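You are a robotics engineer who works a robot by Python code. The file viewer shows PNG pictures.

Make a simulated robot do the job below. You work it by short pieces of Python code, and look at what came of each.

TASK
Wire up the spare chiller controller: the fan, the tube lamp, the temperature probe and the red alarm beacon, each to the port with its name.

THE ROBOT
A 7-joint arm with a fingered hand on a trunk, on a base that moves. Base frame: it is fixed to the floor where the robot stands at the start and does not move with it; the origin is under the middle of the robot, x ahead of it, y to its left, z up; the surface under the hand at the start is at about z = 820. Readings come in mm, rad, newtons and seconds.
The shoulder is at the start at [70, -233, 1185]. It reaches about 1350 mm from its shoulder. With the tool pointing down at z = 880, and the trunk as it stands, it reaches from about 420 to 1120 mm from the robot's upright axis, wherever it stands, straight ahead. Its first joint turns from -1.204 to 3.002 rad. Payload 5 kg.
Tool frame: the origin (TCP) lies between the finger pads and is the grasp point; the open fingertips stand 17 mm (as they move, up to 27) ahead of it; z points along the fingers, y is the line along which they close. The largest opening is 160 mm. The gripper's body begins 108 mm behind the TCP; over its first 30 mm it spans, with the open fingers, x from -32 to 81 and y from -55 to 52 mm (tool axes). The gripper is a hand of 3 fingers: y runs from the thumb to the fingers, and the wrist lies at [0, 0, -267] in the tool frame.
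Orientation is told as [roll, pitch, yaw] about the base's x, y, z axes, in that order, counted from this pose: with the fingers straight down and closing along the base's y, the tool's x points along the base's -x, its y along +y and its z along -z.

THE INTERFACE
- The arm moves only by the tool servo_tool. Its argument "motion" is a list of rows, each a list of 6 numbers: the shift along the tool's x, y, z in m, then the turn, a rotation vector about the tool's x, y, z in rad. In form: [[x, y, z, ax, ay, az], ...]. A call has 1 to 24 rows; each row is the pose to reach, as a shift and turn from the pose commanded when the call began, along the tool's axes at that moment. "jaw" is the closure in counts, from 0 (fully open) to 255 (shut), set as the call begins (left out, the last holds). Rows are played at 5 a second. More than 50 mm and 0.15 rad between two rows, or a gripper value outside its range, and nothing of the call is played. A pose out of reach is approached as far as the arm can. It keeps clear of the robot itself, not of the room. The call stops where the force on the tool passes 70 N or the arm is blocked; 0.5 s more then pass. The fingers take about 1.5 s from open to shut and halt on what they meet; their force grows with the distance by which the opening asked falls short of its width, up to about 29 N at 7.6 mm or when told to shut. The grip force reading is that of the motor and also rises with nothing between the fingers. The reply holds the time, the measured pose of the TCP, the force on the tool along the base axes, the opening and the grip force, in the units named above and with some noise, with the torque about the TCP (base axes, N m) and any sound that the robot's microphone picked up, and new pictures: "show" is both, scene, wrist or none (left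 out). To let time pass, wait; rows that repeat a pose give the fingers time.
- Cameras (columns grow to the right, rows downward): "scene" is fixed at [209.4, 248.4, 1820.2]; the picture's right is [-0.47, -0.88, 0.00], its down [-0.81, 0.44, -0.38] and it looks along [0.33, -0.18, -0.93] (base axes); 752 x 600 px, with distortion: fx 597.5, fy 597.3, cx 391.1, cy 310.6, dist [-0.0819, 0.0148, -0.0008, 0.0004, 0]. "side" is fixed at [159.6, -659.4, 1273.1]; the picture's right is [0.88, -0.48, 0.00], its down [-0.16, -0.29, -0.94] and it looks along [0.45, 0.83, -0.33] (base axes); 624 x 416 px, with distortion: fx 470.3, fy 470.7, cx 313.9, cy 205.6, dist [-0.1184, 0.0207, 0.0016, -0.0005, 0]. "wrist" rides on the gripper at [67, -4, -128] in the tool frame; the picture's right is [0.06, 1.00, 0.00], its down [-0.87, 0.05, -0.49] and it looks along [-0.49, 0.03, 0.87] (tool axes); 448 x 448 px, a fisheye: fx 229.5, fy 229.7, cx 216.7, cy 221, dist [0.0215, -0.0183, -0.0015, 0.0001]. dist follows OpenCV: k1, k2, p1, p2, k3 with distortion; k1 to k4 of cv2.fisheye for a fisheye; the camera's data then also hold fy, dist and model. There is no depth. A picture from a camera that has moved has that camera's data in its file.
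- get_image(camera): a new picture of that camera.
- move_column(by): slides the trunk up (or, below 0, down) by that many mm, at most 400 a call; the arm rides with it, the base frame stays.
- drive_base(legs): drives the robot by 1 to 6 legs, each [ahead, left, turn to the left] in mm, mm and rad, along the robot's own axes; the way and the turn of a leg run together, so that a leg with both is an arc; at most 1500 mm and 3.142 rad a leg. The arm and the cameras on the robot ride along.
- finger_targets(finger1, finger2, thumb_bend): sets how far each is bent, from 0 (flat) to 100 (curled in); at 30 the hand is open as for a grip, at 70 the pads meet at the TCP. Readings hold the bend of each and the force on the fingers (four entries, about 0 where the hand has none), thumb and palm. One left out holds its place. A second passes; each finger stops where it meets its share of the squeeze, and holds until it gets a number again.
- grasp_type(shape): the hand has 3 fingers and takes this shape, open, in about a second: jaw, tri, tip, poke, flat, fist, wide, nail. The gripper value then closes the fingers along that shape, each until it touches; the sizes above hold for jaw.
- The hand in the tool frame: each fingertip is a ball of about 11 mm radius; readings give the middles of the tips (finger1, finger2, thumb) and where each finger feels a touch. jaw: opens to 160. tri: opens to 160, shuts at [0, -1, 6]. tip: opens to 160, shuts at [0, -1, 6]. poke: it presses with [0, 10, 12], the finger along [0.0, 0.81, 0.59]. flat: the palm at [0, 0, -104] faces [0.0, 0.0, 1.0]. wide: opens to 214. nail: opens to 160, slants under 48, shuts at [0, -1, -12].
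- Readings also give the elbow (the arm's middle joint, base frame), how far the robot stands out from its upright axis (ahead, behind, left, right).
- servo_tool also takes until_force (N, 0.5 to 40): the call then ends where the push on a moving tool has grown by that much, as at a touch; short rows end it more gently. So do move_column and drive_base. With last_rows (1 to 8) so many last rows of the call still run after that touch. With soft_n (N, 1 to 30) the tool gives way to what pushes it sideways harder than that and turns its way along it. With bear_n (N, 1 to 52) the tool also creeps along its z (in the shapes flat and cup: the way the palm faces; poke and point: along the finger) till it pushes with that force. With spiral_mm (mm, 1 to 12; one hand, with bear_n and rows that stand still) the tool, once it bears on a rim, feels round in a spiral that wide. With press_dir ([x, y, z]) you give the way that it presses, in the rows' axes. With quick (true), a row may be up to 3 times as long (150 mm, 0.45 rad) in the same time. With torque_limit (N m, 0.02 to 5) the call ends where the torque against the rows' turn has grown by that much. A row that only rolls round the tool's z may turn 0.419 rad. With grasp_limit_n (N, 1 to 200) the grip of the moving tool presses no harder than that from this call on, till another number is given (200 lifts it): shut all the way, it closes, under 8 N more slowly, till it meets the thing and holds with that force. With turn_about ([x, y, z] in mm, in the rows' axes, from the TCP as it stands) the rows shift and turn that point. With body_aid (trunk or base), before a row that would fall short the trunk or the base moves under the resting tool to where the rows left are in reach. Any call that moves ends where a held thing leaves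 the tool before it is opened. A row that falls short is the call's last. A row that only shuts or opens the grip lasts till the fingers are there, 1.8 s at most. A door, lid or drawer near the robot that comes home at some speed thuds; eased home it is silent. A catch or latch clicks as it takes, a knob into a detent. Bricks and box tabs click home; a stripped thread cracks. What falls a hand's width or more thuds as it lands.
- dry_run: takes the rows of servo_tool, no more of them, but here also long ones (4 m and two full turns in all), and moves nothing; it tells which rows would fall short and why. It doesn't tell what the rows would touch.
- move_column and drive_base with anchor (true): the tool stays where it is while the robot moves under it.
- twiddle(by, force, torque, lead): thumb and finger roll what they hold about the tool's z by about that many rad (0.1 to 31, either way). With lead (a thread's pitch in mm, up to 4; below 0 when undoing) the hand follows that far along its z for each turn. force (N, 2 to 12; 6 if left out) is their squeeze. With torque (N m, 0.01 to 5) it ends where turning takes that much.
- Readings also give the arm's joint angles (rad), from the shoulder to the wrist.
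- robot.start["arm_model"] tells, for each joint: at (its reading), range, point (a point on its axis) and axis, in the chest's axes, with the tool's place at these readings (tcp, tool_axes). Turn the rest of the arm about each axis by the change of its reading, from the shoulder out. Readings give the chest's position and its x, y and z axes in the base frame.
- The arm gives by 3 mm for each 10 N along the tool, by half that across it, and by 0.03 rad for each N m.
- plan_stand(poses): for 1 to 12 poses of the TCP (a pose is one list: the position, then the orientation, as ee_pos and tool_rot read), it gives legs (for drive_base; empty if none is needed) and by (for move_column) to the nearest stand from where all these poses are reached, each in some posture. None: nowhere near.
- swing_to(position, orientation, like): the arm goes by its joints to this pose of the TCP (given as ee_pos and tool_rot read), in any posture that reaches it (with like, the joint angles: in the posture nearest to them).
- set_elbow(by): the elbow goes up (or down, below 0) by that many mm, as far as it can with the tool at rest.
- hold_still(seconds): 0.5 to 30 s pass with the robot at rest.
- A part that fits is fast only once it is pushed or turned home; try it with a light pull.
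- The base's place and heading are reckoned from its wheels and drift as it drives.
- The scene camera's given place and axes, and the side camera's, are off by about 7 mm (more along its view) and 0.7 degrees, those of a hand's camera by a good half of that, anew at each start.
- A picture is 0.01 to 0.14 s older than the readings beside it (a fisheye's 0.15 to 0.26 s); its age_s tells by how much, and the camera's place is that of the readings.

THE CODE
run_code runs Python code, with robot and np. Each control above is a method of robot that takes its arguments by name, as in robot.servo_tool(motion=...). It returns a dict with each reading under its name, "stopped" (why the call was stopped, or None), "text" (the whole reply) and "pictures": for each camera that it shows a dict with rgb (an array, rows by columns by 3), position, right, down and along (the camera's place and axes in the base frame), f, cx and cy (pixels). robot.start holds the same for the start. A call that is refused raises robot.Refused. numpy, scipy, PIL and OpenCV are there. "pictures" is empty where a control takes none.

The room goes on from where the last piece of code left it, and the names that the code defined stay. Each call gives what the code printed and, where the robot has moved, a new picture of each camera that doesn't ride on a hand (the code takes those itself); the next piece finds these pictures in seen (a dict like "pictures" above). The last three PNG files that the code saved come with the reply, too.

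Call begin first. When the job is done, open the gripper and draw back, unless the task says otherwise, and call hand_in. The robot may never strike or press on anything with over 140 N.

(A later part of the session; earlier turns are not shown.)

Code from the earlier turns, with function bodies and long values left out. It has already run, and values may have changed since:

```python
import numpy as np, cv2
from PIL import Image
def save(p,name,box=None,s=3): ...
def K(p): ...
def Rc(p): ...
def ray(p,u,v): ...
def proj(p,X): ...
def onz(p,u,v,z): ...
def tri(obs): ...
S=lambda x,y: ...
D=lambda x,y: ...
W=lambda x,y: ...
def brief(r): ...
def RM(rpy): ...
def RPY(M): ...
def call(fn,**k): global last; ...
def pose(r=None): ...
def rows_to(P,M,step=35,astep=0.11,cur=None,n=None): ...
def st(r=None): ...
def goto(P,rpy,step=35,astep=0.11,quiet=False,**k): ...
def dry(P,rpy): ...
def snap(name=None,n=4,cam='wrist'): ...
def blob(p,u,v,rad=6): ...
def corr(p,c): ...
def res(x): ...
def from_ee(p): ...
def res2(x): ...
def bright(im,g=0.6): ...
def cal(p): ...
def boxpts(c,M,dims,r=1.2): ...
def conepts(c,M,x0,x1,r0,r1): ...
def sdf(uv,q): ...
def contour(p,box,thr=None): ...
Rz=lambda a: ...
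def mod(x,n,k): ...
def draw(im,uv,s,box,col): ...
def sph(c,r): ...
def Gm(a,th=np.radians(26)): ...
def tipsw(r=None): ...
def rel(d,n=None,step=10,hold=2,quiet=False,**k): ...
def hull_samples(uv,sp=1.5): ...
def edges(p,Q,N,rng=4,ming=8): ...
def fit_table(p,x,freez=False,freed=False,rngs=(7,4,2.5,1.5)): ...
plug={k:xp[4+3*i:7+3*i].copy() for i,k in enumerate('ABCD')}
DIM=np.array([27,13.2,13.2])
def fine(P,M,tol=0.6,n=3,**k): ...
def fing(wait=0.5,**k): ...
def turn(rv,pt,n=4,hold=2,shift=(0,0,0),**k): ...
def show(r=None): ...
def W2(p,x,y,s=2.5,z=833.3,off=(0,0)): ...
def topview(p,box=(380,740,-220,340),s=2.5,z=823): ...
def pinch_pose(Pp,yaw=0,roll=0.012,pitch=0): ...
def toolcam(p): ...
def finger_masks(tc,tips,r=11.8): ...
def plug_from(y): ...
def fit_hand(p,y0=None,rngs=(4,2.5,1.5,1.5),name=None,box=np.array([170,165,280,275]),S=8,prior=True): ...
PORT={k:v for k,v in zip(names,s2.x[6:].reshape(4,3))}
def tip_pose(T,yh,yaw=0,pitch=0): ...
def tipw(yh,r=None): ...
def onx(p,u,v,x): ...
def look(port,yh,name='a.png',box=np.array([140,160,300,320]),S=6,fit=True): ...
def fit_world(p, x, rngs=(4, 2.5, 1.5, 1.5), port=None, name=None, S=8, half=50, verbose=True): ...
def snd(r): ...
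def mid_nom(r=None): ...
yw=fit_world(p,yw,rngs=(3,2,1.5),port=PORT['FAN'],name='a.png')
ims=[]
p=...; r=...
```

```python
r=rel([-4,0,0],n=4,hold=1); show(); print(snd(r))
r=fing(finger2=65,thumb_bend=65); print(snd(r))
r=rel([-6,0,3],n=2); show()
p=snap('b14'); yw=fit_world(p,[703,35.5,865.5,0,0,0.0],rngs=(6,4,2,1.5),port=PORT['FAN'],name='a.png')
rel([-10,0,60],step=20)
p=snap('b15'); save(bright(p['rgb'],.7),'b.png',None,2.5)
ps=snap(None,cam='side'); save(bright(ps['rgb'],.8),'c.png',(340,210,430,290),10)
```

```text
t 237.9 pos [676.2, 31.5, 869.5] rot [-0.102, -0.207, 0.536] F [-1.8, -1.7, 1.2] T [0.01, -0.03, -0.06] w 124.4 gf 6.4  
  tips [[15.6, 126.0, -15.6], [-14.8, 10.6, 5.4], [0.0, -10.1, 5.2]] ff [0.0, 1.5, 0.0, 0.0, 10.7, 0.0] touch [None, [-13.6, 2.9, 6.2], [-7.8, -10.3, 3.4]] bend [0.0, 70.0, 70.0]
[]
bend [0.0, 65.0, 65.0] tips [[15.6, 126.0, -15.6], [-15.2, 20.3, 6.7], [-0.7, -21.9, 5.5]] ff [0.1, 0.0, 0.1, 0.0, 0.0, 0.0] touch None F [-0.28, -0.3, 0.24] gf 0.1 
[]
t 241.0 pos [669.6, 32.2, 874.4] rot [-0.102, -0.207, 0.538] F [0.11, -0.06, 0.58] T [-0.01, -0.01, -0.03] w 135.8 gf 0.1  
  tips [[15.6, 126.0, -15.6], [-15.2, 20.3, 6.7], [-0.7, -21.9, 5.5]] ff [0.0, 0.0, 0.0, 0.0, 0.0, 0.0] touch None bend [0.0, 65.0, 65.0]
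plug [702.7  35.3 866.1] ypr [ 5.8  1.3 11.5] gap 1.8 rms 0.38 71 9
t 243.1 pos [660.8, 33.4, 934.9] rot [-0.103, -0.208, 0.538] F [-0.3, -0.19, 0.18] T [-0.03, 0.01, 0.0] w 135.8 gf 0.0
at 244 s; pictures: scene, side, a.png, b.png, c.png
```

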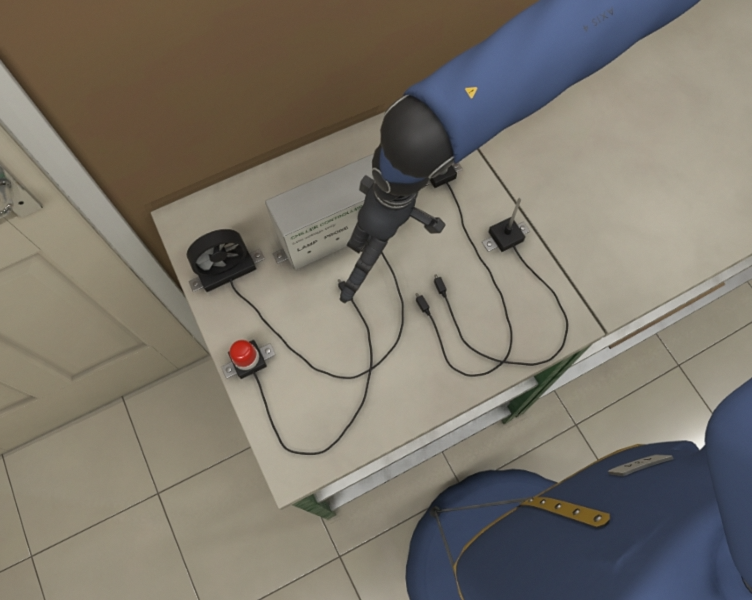

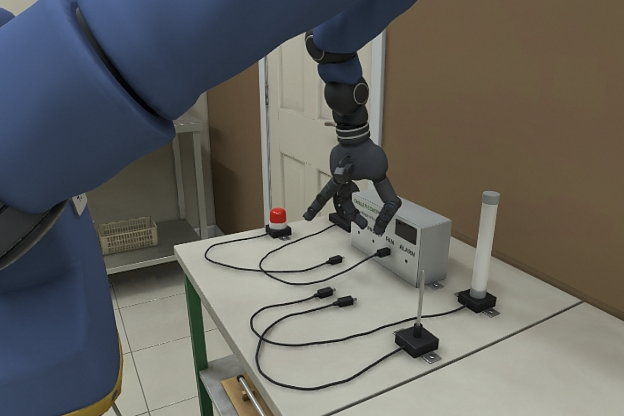

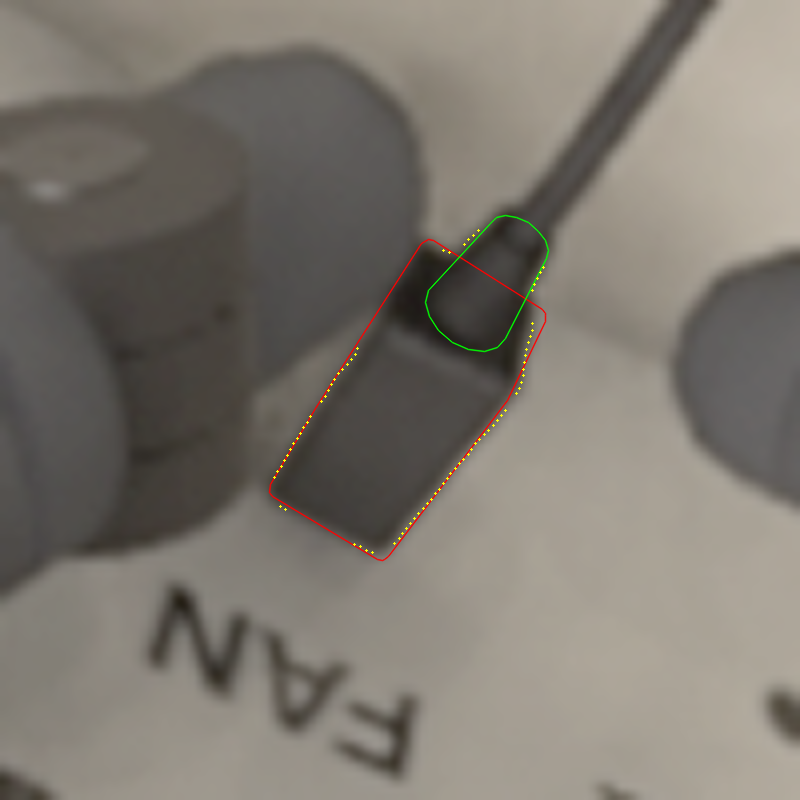

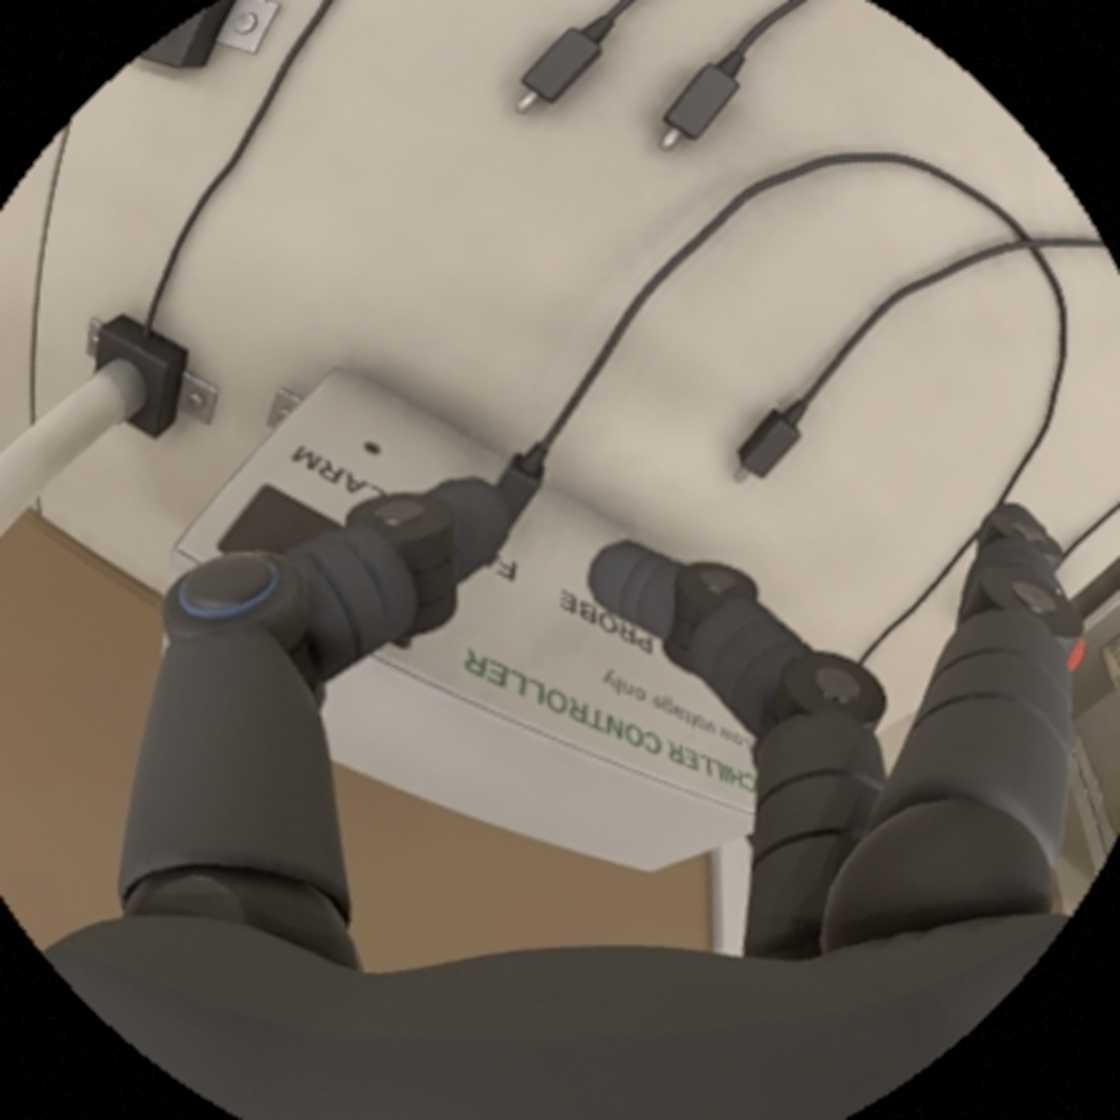

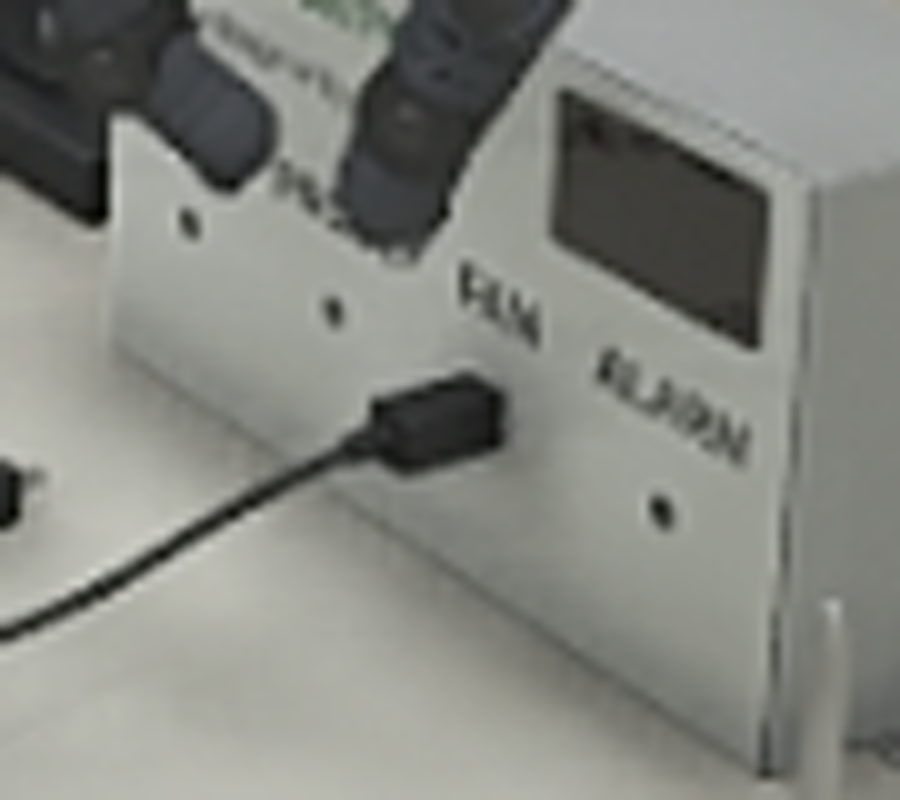

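```python
def hover(k,z=868,s=-6.5):
    y=plug[k]; ax=np.array([np.cos(y[2]),np.sin(y[2]),0])
    goto(*pinch_pose(np.array([y[0],y[1],z])+ax*s,y[2]),step=20)
    p=snap(); f=fit_table(p,y); print(f); plug[k]=f[0][:3]; return p
plug['A']=np.array([639.5,120,0.078])
goto(*pinch_pose([632,120,930],0.078))
p=hover('A'); print(tipsw())
im=topview(cal(p),(480,720,0,300),3.5,823)
for t in tipsw(): cv2.circle(im,(int((300-t[1])*3.5),int((720-t[0])*3.5)),38,(255,0,0),1)
Image.fromarray(im).save('a.png')
```

```text
t 245.5 pos [624.5, 115.0, 932.6] rot [-0.097, -0.22, 0.544] F [-0.01, -0.16, -0.4] T [0.0, -0.01, 0.0] w 135.8 gf 0.1  
t 246.9 pos [625.3, 116.9, 869.8] rot [-0.093, -0.225, 0.535] F [-0.04, 0.47, -0.2] T [0.01, -0.02, -0.01] w 135.8 gf 0.3  
(array([638.29 , 117.992,   0.084, 826.7  ,  27.   ,  13.2  ,  13.2  ]), np.float64(0.09878136030732232), 49)
[[547.083 217.961 870.054]
 [629.926 142.276 864.851]
 [638.107  98.429 866.6  ]]
at 247 s; pictures: scene, side, a.png
```

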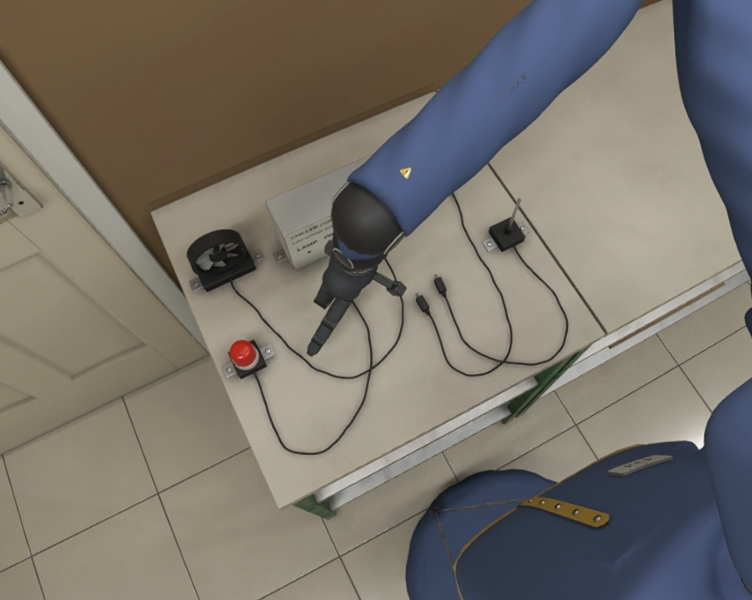

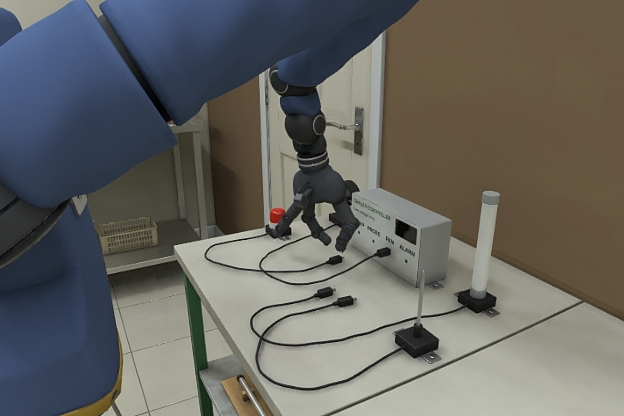

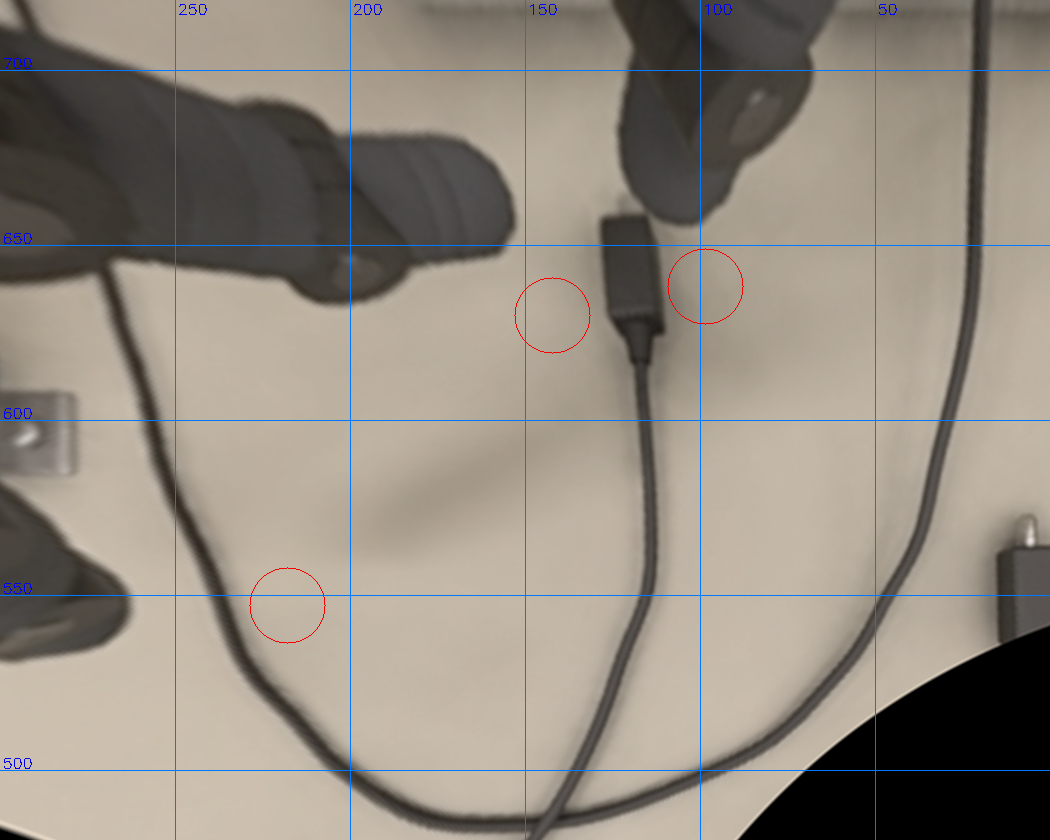

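```python
def relplug(k,p=None):
    y=plug[k]; R=Rz(y[2]); m=R.T@(mid_nom()-[y[0],y[1],0]); return m
def descend(k,s=-7.0):
    y=plug[k]; ax=np.array([np.cos(y[2]),np.sin(y[2]),0])
    rel(np.array([y[0],y[1],841])+ax*s-mid_nom(),step=6,until_force=3)
    for i in range(3):
        p=snap(); f=fit_table(p,plug[k],rngs=(4,2.5,1.5)); plug[k]=f[0][:3]; m=relplug(k); print('fit',f[0][:3],'rms %.2f'%f[1],f[2],'mid in plug',m)
        e=np.array([s-m[0],-m[1],0])
        if np.linalg.norm(e)<1.1: break
        rel(Rz(plug[k][2])@e*0.8,n=2)
    return p
def touch():
    r=rel([0,0,-10],n=14,hold=0,until_force=2.0); r=call('hold_still',seconds=0.5); st(); show(); print(tipsw().round(1).tolist())
p=descend('A')
fing(finger2=66,thumb_bend=66.5)
touch()
p=snap(); f=fit_table(p,plug['A'],rngs=(3,2,1.5)); plug['A']=f[0][:3]; print(f,relplug('A'))
save(bright(p['rgb'],.6),'a.png',(160,160,290,280),6)
```

```text
t 249.0 pos [623.9, 114.6, 847.3] rot [-0.093, -0.225, 0.534] F [-0.2, 0.46, -0.44] T [0.01, 0.0, -0.03] w 135.8 gf 0.0  
fit [639.875 119.107   0.085] rms 0.25 43 mid in plug [ -7.913  -0.355 843.389]
bend [0.0, 66.0, 66.0] tips [[15.6, 126.0, -15.6], [-14.4, 18.2, 6.8], [-0.1, -19.9, 4.8]] ff [0.1, 0.0, 0.0, 0.0, 0.0, 0.1] touch None F [-0.04, -0.11, -0.2] gf 0.0 
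t 254.3 pos [623.1, 114.1, 837.6] rot [-0.095, -0.223, 0.534] F [0.8, -0.6, 0.2] T [-0.03, 0.01, -0.02] w 132.8 gf 0.1 STOP stopped in row 14: the force on the tool changed by as much as was asked; the commanded pose now lies on the row's line, as far along as the tool got
t 254.8 pos [623.0, 114.2, 837.9] rot [-0.093, -0.225, 0.534] F [0.26, 0.26, 0.29] T [0.02, -0.01, -0.01] w 133.9 gf 0.4  
  tips [[15.6, 126.0, -15.6], [-14.4, 18.2, 6.8], [-0.6, -20.3, 4.7]] ff [0.1, 0.1, 0.0, 0.0, 0.4, 0.0] touch [None, None, [6.4, -23.5, 19.7]] bend [0.0, 66.0, 66.0]
[[544.6, 215.3, 838.2], [627.8, 137.4, 832.9], [634.5, 97.0, 835.3]]
(array([638.905, 118.512,   0.079, 826.7  ,  27.   ,  13.2  ,  13.2  ]), np.float64(0.23140120233114325), 36) [ -7.934  -0.304 833.789]
at 255 s; pictures: scene, side, a.png
```

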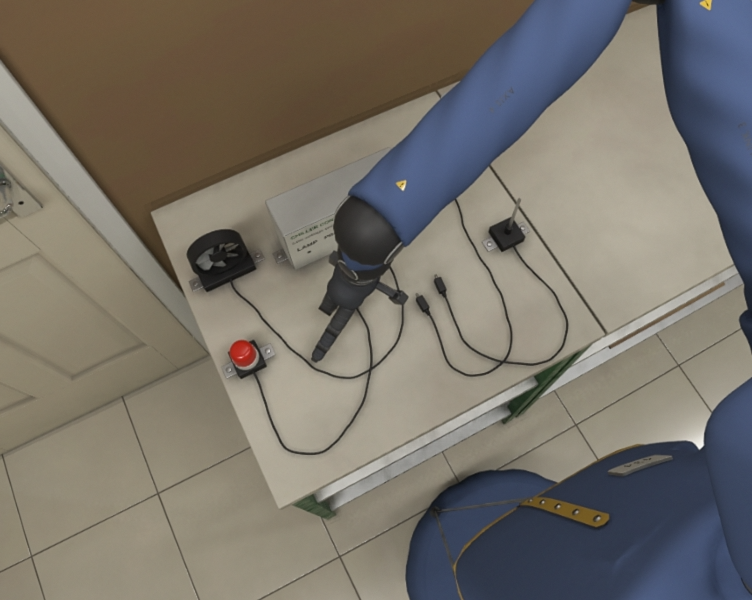

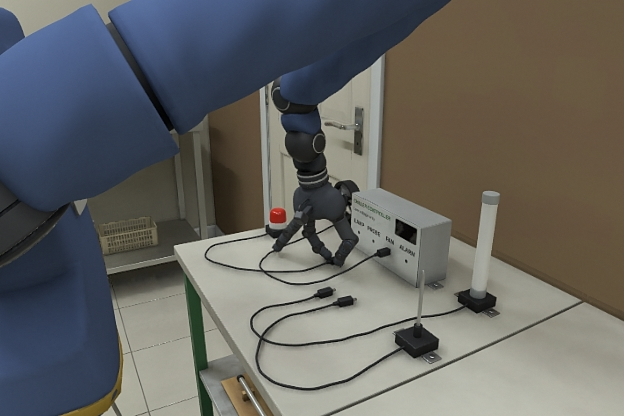

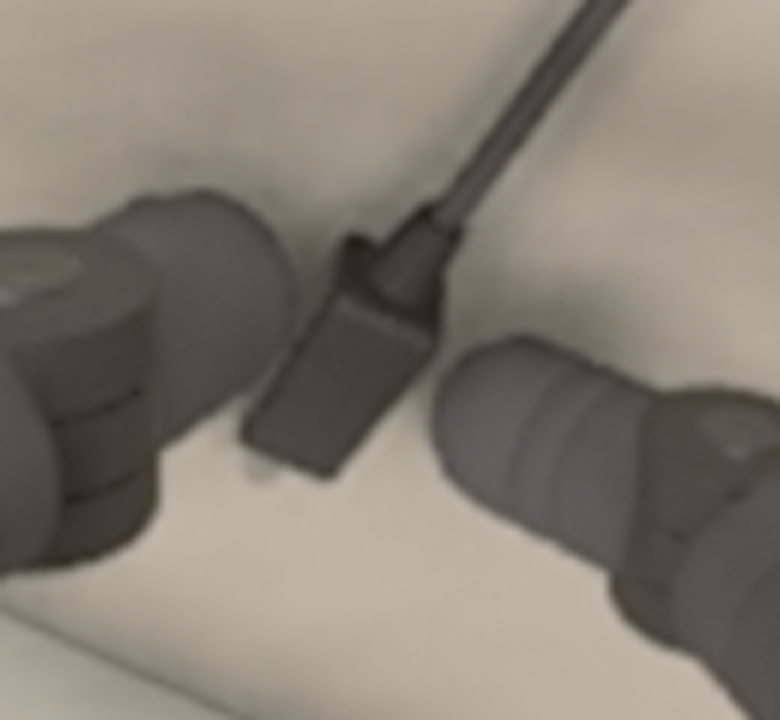

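```python
rel([0,0,0.6],n=1); show()
ims=[]
for kw in [dict(finger2=68),dict(thumb_bend=68),dict(finger2=69.3)]:
    r=fing(wait=0.5,**kw)
    p=snap(); ims.append(bright(p['rgb'],.6)[160:270,170:280])
    if r['finger forces'][1]>3: break
st(); show(); print(tipsw())
save(np.hstack(ims),'a.png',None,5.5)
```

```text
t 256.2 pos [623.1, 114.1, 837.7] rot [-0.095, -0.225, 0.534] F [-0.22, -0.13, 0.46] T [0.01, -0.04, 0.0] w 133.4 gf 0.1  
  tips [[15.6, 126.0, -15.6], [-14.4, 18.2, 6.8], [0.5, -19.8, 3.7]] ff [0.0, 0.0, 0.1, 0.1, 0.1, 0.0] touch None bend [0.0, 66.0, 65.0]
bend [0.0, 68.0, 66.0] tips [[15.6, 126.0, -15.6], [-15.4, 15.4, 5.6], [-0.2, -19.9, 5.6]] ff [0.0, 0.2, 0.1, 0.1, 0.0, 0.0] touch None F [-0.08, 0.13, -0.05] gf 0.1 
bend [0.0, 69.0, 68.0] tips [[15.6, 126.0, -15.6], [-15.0, 12.9, 6.1], [-0.5, -17.4, 4.8]] ff [0.1, 1.1, 0.1, 0.0, 1.3, 0.1] touch [None, [-10.8, 4.9, 6.9], [-3.3, -6.4, 6.2]] F [-0.3, -0.06, 0.02] gf 2.0 
bend [0.0, 69.0, 69.0] tips [[15.6, 126.0, -15.6], [-14.8, 13.1, 7.5], [-0.3, -15.6, 4.8]] ff [0.0, 3.8, 0.0, 0.0, 4.2, 0.1] touch [None, [-11.2, 4.6, 8.1], [-3.4, -6.5, 7.3]] F [0.36, 0.06, 0.31] gf 4.0 
t 262.2 pos [624.3, 112.4, 838.7] rot [-0.095, -0.225, 0.534] F [0.16, -0.49, 0.34] T [-0.01, -0.02, -0.02] w 129.6 gf 3.1  
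  tips [[15.6, 126.0, -15.6], [-14.8, 13.1, 7.5], [-0.3, -15.6, 4.8]] ff [0.0, 3.8, 0.0, 0.0, 4.2, 0.1] touch [None, [-10.5, 5.3, 7.2], [-3.7, -6.6, 6.3]] bend [0.0, 69.0, 69.0]
[[545.928 213.497 838.707]
 [632.115 131.345 833.513]
 [633.321  99.164 835.551]]
at 262 s; pictures: scene, side, a.png
```

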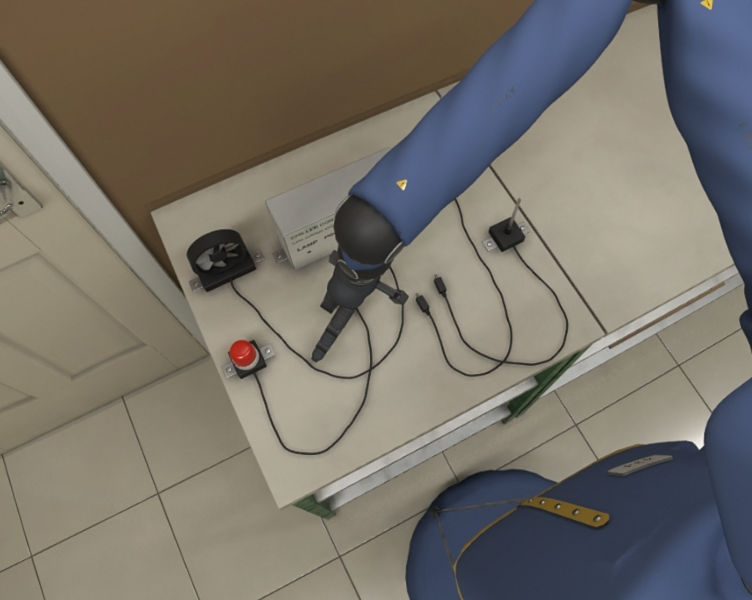

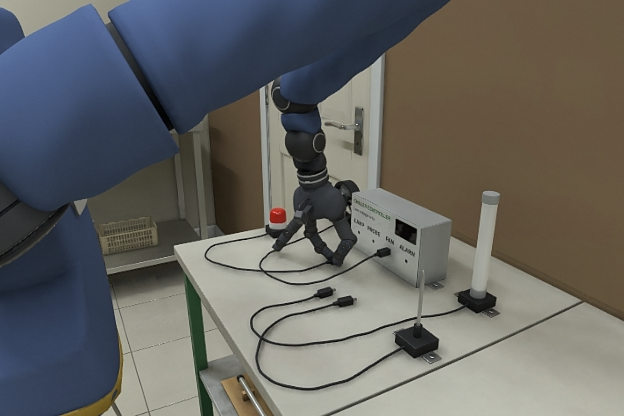

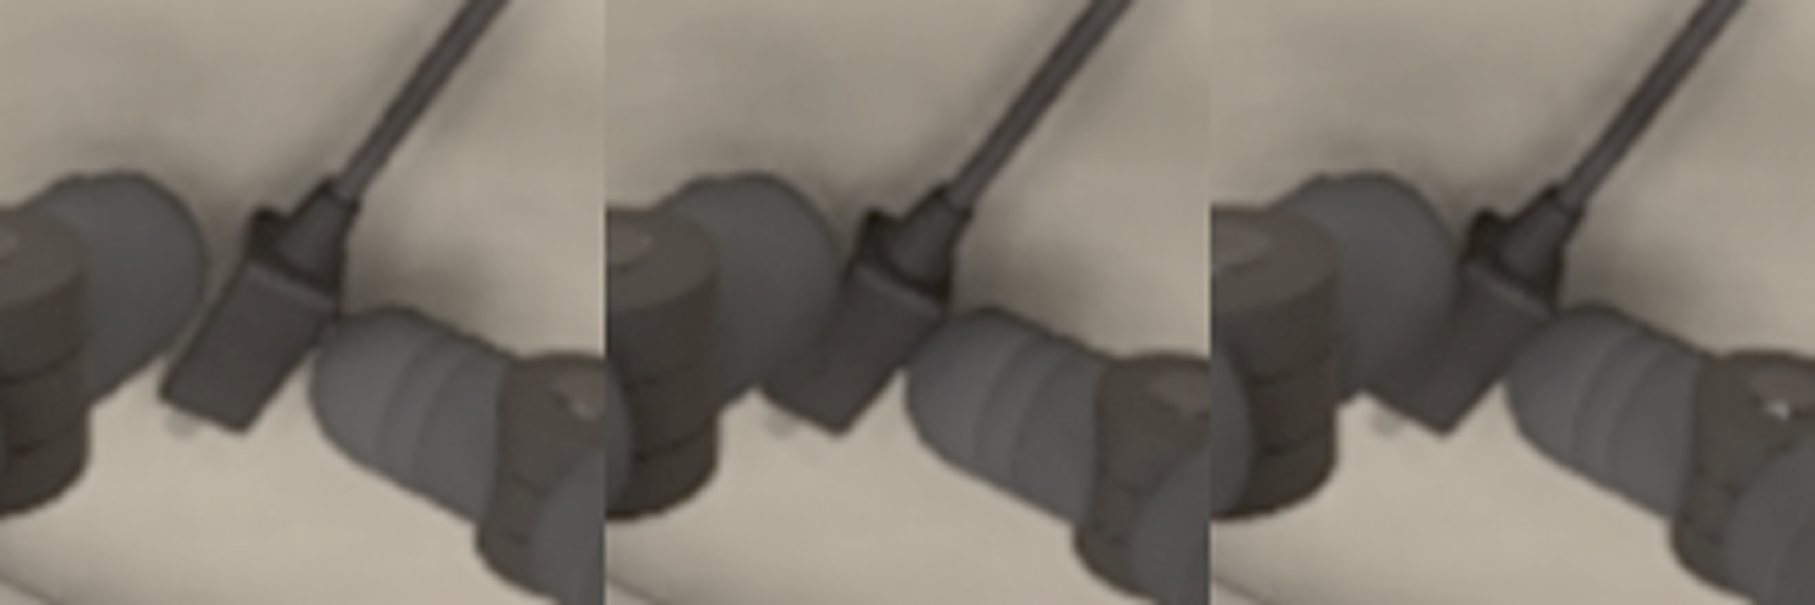

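```python
def firm():
    ims=[]
    rel([0,0,4],n=4); show()
    for kw in [dict(finger2=70),dict(thumb_bend=69),dict(finger2=70.8)]:
        r=fing(wait=1,**kw)
        p=snap(); ims.append(bright(p['rgb'],.6)[160:270,170:280])
        if r['fingertips'][2][1]>-11 or r['finger forces'][1]>9.5 or r['finger forces'][1]<2: break
    st(); save(np.hstack(ims),'a.png',None,5.5)
    return fit_hand(p,name='b.png')[0]
yh=firm()
```

```text
t 263.4 pos [623.2, 113.6, 843.3] rot [-0.093, -0.225, 0.535] F [-0.43, 0.3, 0.02] T [-0.05, -0.02, 0.0] w 129.6 gf 3.5  
  tips [[15.6, 126.0, -15.6], [-14.8, 13.1, 7.5], [-0.3, -15.6, 4.8]] ff [0.0, 4.0, 0.1, 0.0, 4.1, 0.0] touch [None, [-11.3, 6.6, 6.9], [-3.9, -6.8, 6.8]] bend [0.0, 69.0, 69.0]
bend [0.0, 69.0, 69.0] tips [[15.6, 126.0, -15.6], [-15.0, 12.6, 8.4], [0.4, -16.4, 5.7]] ff [0.0, 5.1, 0.0, 0.0, 5.1, 0.0] touch [None, [-11.2, 4.4, 8.0], [-4.7, -6.3, 7.7]] F [-0.06, 0.21, -0.15] gf 5.3 
bend [0.0, 69.0, 69.0] tips [[15.6, 126.0, -15.6], [-15.5, 12.9, 6.7], [0.0, -14.4, 4.9]] ff [0.1, 8.6, 0.0, 0.0, 8.3, 0.1] touch [None, [-11.0, 5.6, 6.8], [-4.7, -5.7, 6.7]] F [-0.29, 0.21, -0.39] gf 8.4 
bend [0.0, 68.0, 69.0] tips [[15.6, 126.0, -15.6], [-15.3, 14.9, 7.9], [-0.4, -11.7, 5.0]] ff [0.0, 8.0, 0.1, 0.0, 7.8, 0.0] touch [None, [-11.2, 7.3, 7.0], [-3.9, -3.6, 7.3]] F [0.03, 0.08, 0.11] gf 7.8 
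t 271.4 pos [623.4, 113.6, 843.3] rot [-0.093, -0.225, 0.534] F [0.01, 0.07, 0.11] T [0.0, 0.04, 0.03] w 126.1 gf 8.0  
inhand ypr deg [-4.4  0.8  0.8] pinch in plug [-6.3  0.5  6.7] tip(tool) [-30.1 -12.1  20.3] rms 0.20 41 16 9
at 271 s; pictures: scene, side, a.png, b.png
```

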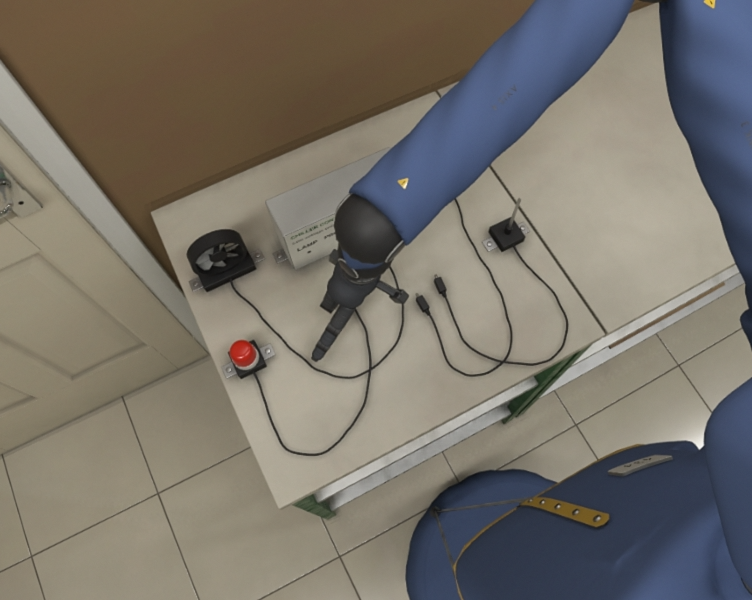

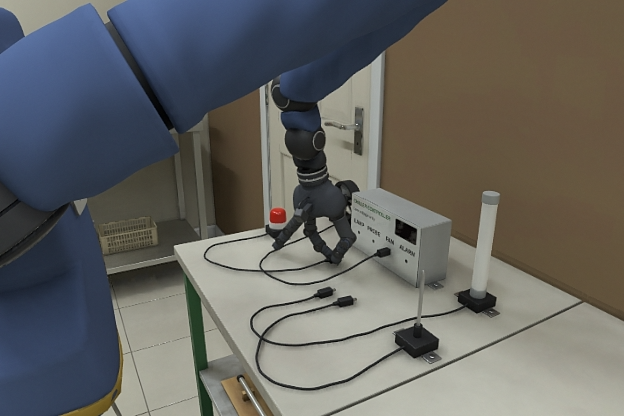

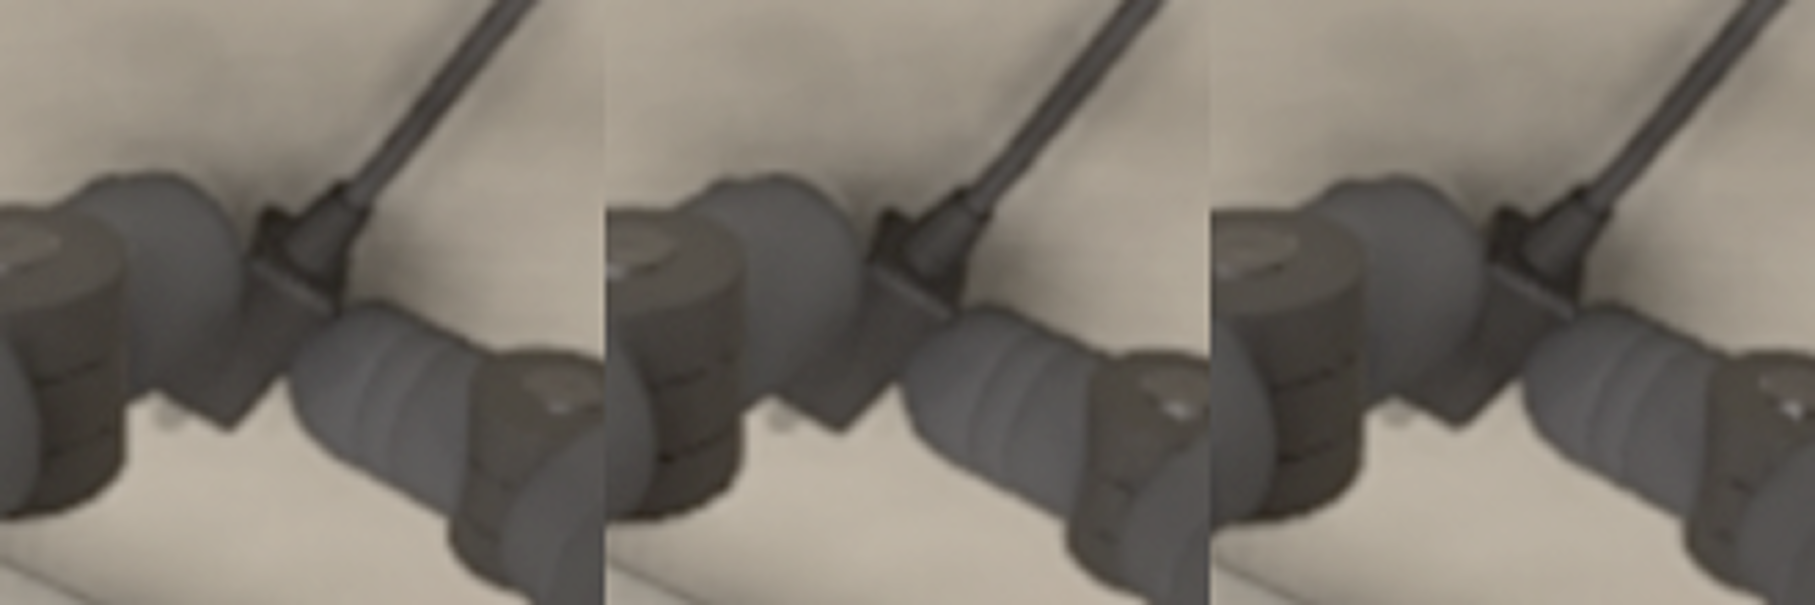

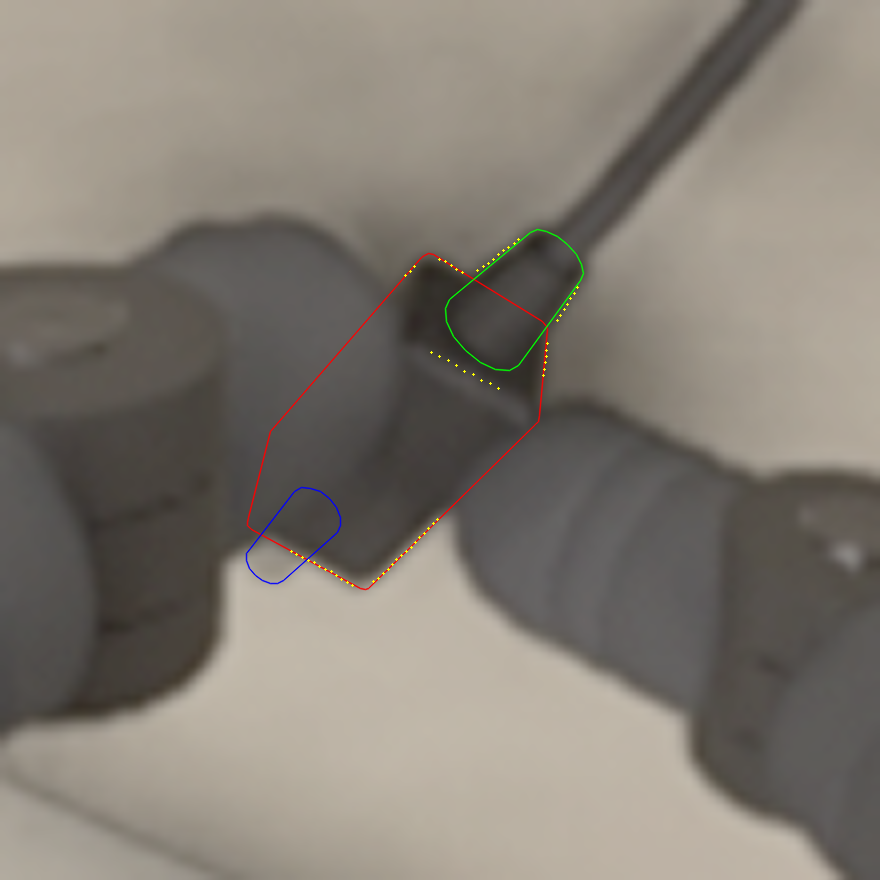

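```python
r=fing(wait=1,finger2=71.3)
p=snap(); yh,_=fit_hand(p,name='b.png')
```

```text
bend [0.0, 72.0, 68.0] tips [[15.6, 126.0, -15.6], [-14.7, 5.9, 3.1], [-0.4, -17.0, 5.3]] ff [0.0, 2.8, 0.0, 0.0, 3.9, 0.0] touch [None, [-9.3, 3.1, 14.9], [-4.4, -8.5, 9.4]] F [-0.14, -0.48, 1.79] gf 3.4 
inhand ypr deg [ -6.2   3.7 -27.5] pinch in plug [-3.1 -0.4  6.3] tip(tool) [-26.4 -12.2  16.5] rms 0.21 16 20 2
at 274 s; pictures: scene, side, b.png
```

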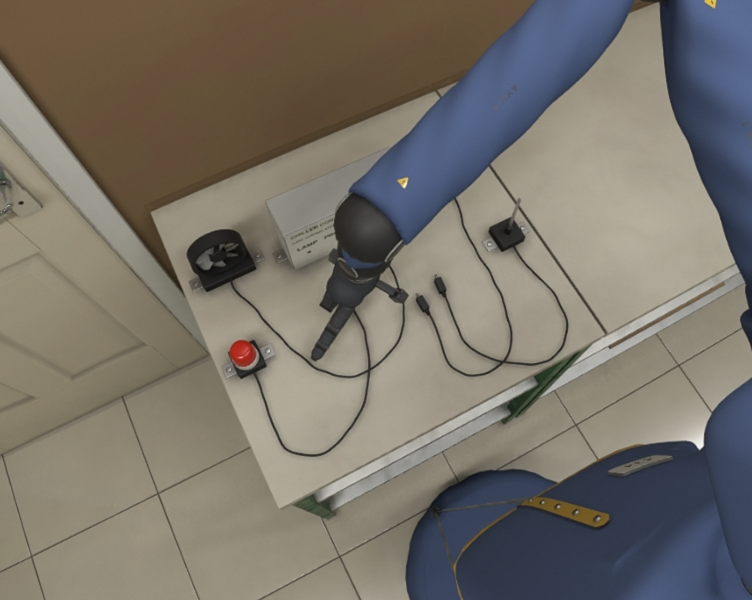

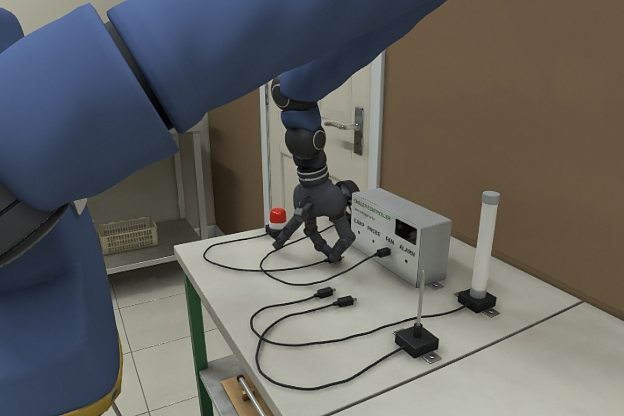

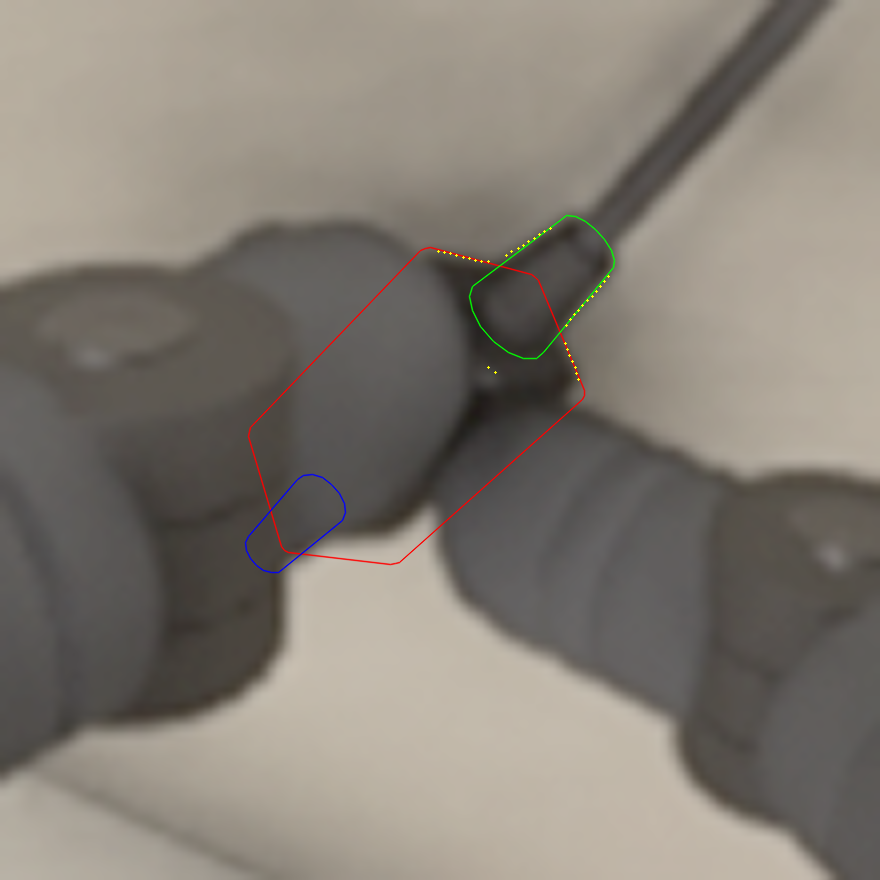

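```python
fing(finger2=64.5,thumb_bend=64.5,wait=1)
rel([0,0,18],step=6)
p=snap(); f=fit_table(p,plug['A'],rngs=(9,6,4,2.5,1.5)); print(f)
box=np.array([150,140,300,280]); im=cv2.resize(bright(p['rgb'],.6)[box[1]:box[3],box[0]:box[2]],None,fx=6,fy=6,interpolation=cv2.INTER_CUBIC)
y=f[0]; draw(im,proj(cal(p),boxpts(np.array([y[0],y[1],y[3]]),Rz(y[2]),DIM,.8)),6,box,(255,0,0)); Image.fromarray(im).save('a.png')
```

```text
bend [0.0, 64.0, 64.0] tips [[15.6, 126.0, -15.6], [-14.9, 23.4, 5.6], [-0.1, -23.6, 5.7]] ff [0.1, 0.0, 0.0, 0.0, 0.0, 0.0] touch None F [-0.1, -0.08, -0.21] gf 0.2 
t 277.4 pos [624.2, 111.7, 861.2] rot [-0.093, -0.225, 0.534] F [0.13, 0.02, 0.01] T [-0.01, 0.02, 0.01] w 137.4 gf 0.0  
(array([643.49 , 110.166,   0.04 , 826.7  ,  27.   ,  13.2  ,  13.2  ]), np.float64(0.1129535088093451), 40)
at 278 s; pictures: scene, side, a.png
```

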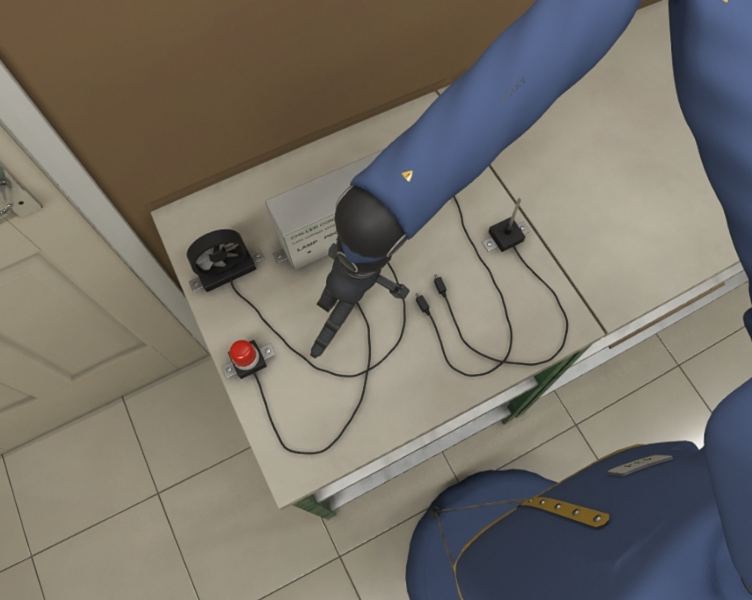

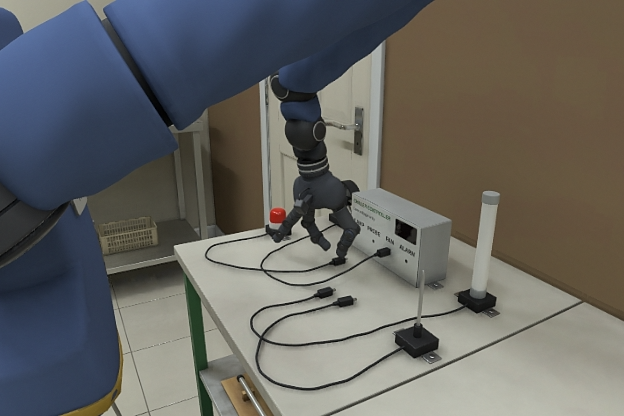

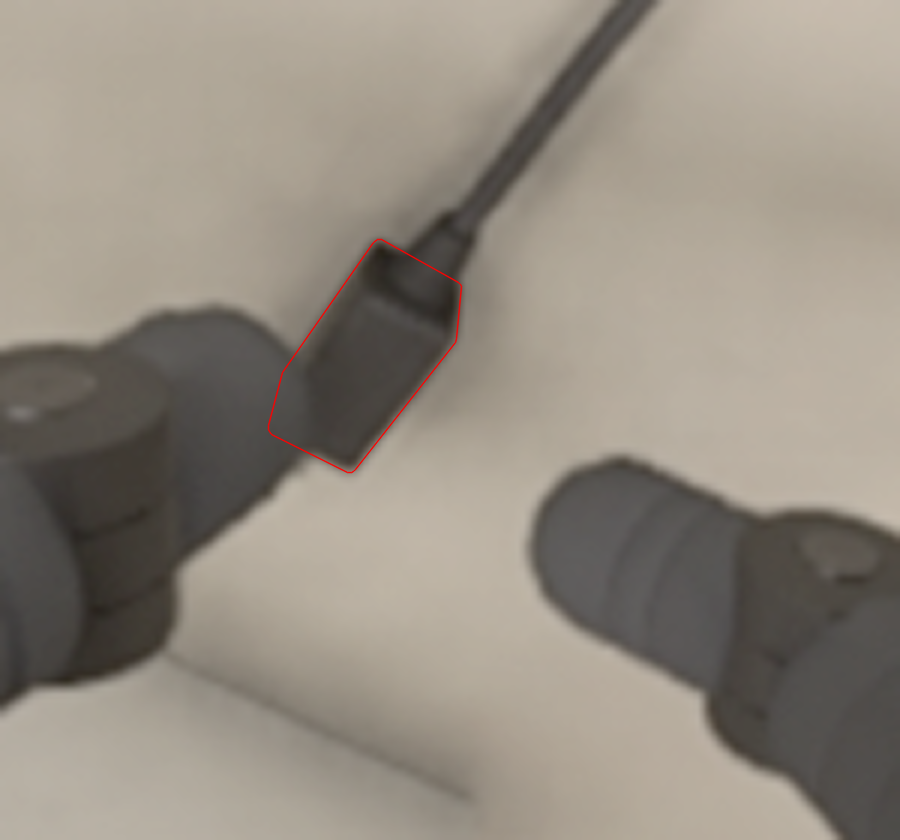

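```python
plug['A']=f[0][:3]
def hover(k,z=862,s=-6.5,dyaw=0.05,roll=0.008):
    y=plug[k]; ax=np.array([np.cos(y[2]),np.sin(y[2]),0])
    goto(*pinch_pose(np.array([y[0],y[1],z])+ax*s,y[2]+dyaw,roll),step=20)
    p=snap(); f=fit_table(p,y); print(f); plug[k]=f[0][:3]; return p
p=hover('A',z=856)
p=descend('A',s=-7.5)
fing(finger2=66.3,thumb_bend=67)
touch()
p=snap(); f=fit_table(p,plug['A'],rngs=(3,2,1.5)); plug['A']=f[0][:3]; print(f,relplug('A'))
save(bright(p['rgb'],.6),'a.png',(160,160,290,280),6)
```

```text
t 278.7 pos [628.6, 106.1, 859.1] rot [-0.107, -0.224, 0.556] F [-0.08, -0.01, 0.3] T [0.04, -0.01, 0.02] w 137.4 gf 0.1  
(array([642.743, 110.326,   0.043, 826.7  ,  27.   ,  13.2  ,  13.2  ]), np.float64(0.1345607746910751), 49)
t 280.4 pos [628.5, 107.5, 845.8] rot [-0.107, -0.224, 0.556] F [-0.1, -0.22, -0.15] T [0.0, 0.02, 0.02] w 137.4 gf 0.0  
fit [641.373 110.715   0.046] rms 0.19 44 mid in plug [ -6.857   0.985 841.995]
t 281.8 pos [627.6, 106.5, 844.6] rot [-0.107, -0.224, 0.556] F [-0.04, -0.16, -0.08] T [0.03, 0.03, -0.02] w 137.4 gf 0.0  
fit [642.811 110.082   0.049] rms 0.23 44 mid in plug [ -7.224   0.355 840.695]
bend [0.0, 66.0, 67.0] tips [[15.6, 126.0, -15.6], [-14.8, 18.9, 5.5], [0.4, -17.3, 5.0]] ff [0.1, 0.0, 0.1, 0.0, 0.0, 0.0] touch None F [0.36, -0.12, 0.37] gf 0.1 
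t 286.8 pos [627.2, 106.9, 837.9] rot [-0.107, -0.224, 0.556] F [0.3, 0.1, 1.2] T [0.02, 0.0, 0.0] w 131.6 gf 0.3 STOP stopped in row 13: the force on the tool changed by as much as was asked; the commanded pose now lies on the row's line, as far along as the tool got
t 287.3 pos [627.2, 106.9, 837.9] rot [-0.107, -0.224, 0.556] F [-0.23, 0.1, 0.6] T [-0.04, 0.03, 0.01] w 131.6 gf 0.3  
  tips [[15.6, 126.0, -15.6], [-15.7, 17.6, 5.9], [0.4, -17.3, 5.0]] ff [0.0, 0.0, 0.0, 0.1, 0.5, 0.1] touch [None, None, [6.1, -20.2, 18.9]] bend [0.0, 66.0, 67.0]
[[546.9, 206.5, 836.4], [632.8, 130.2, 833.8], [636.8, 92.0, 834.8]]
(array([643.432, 111.115,   0.045, 826.7  ,  27.   ,  13.2  ,  13.2  ]), np.float64(0.12676886407174368), 32) [ -8.373  -0.257 833.995]
at 288 s; pictures: scene, side, a.png
```

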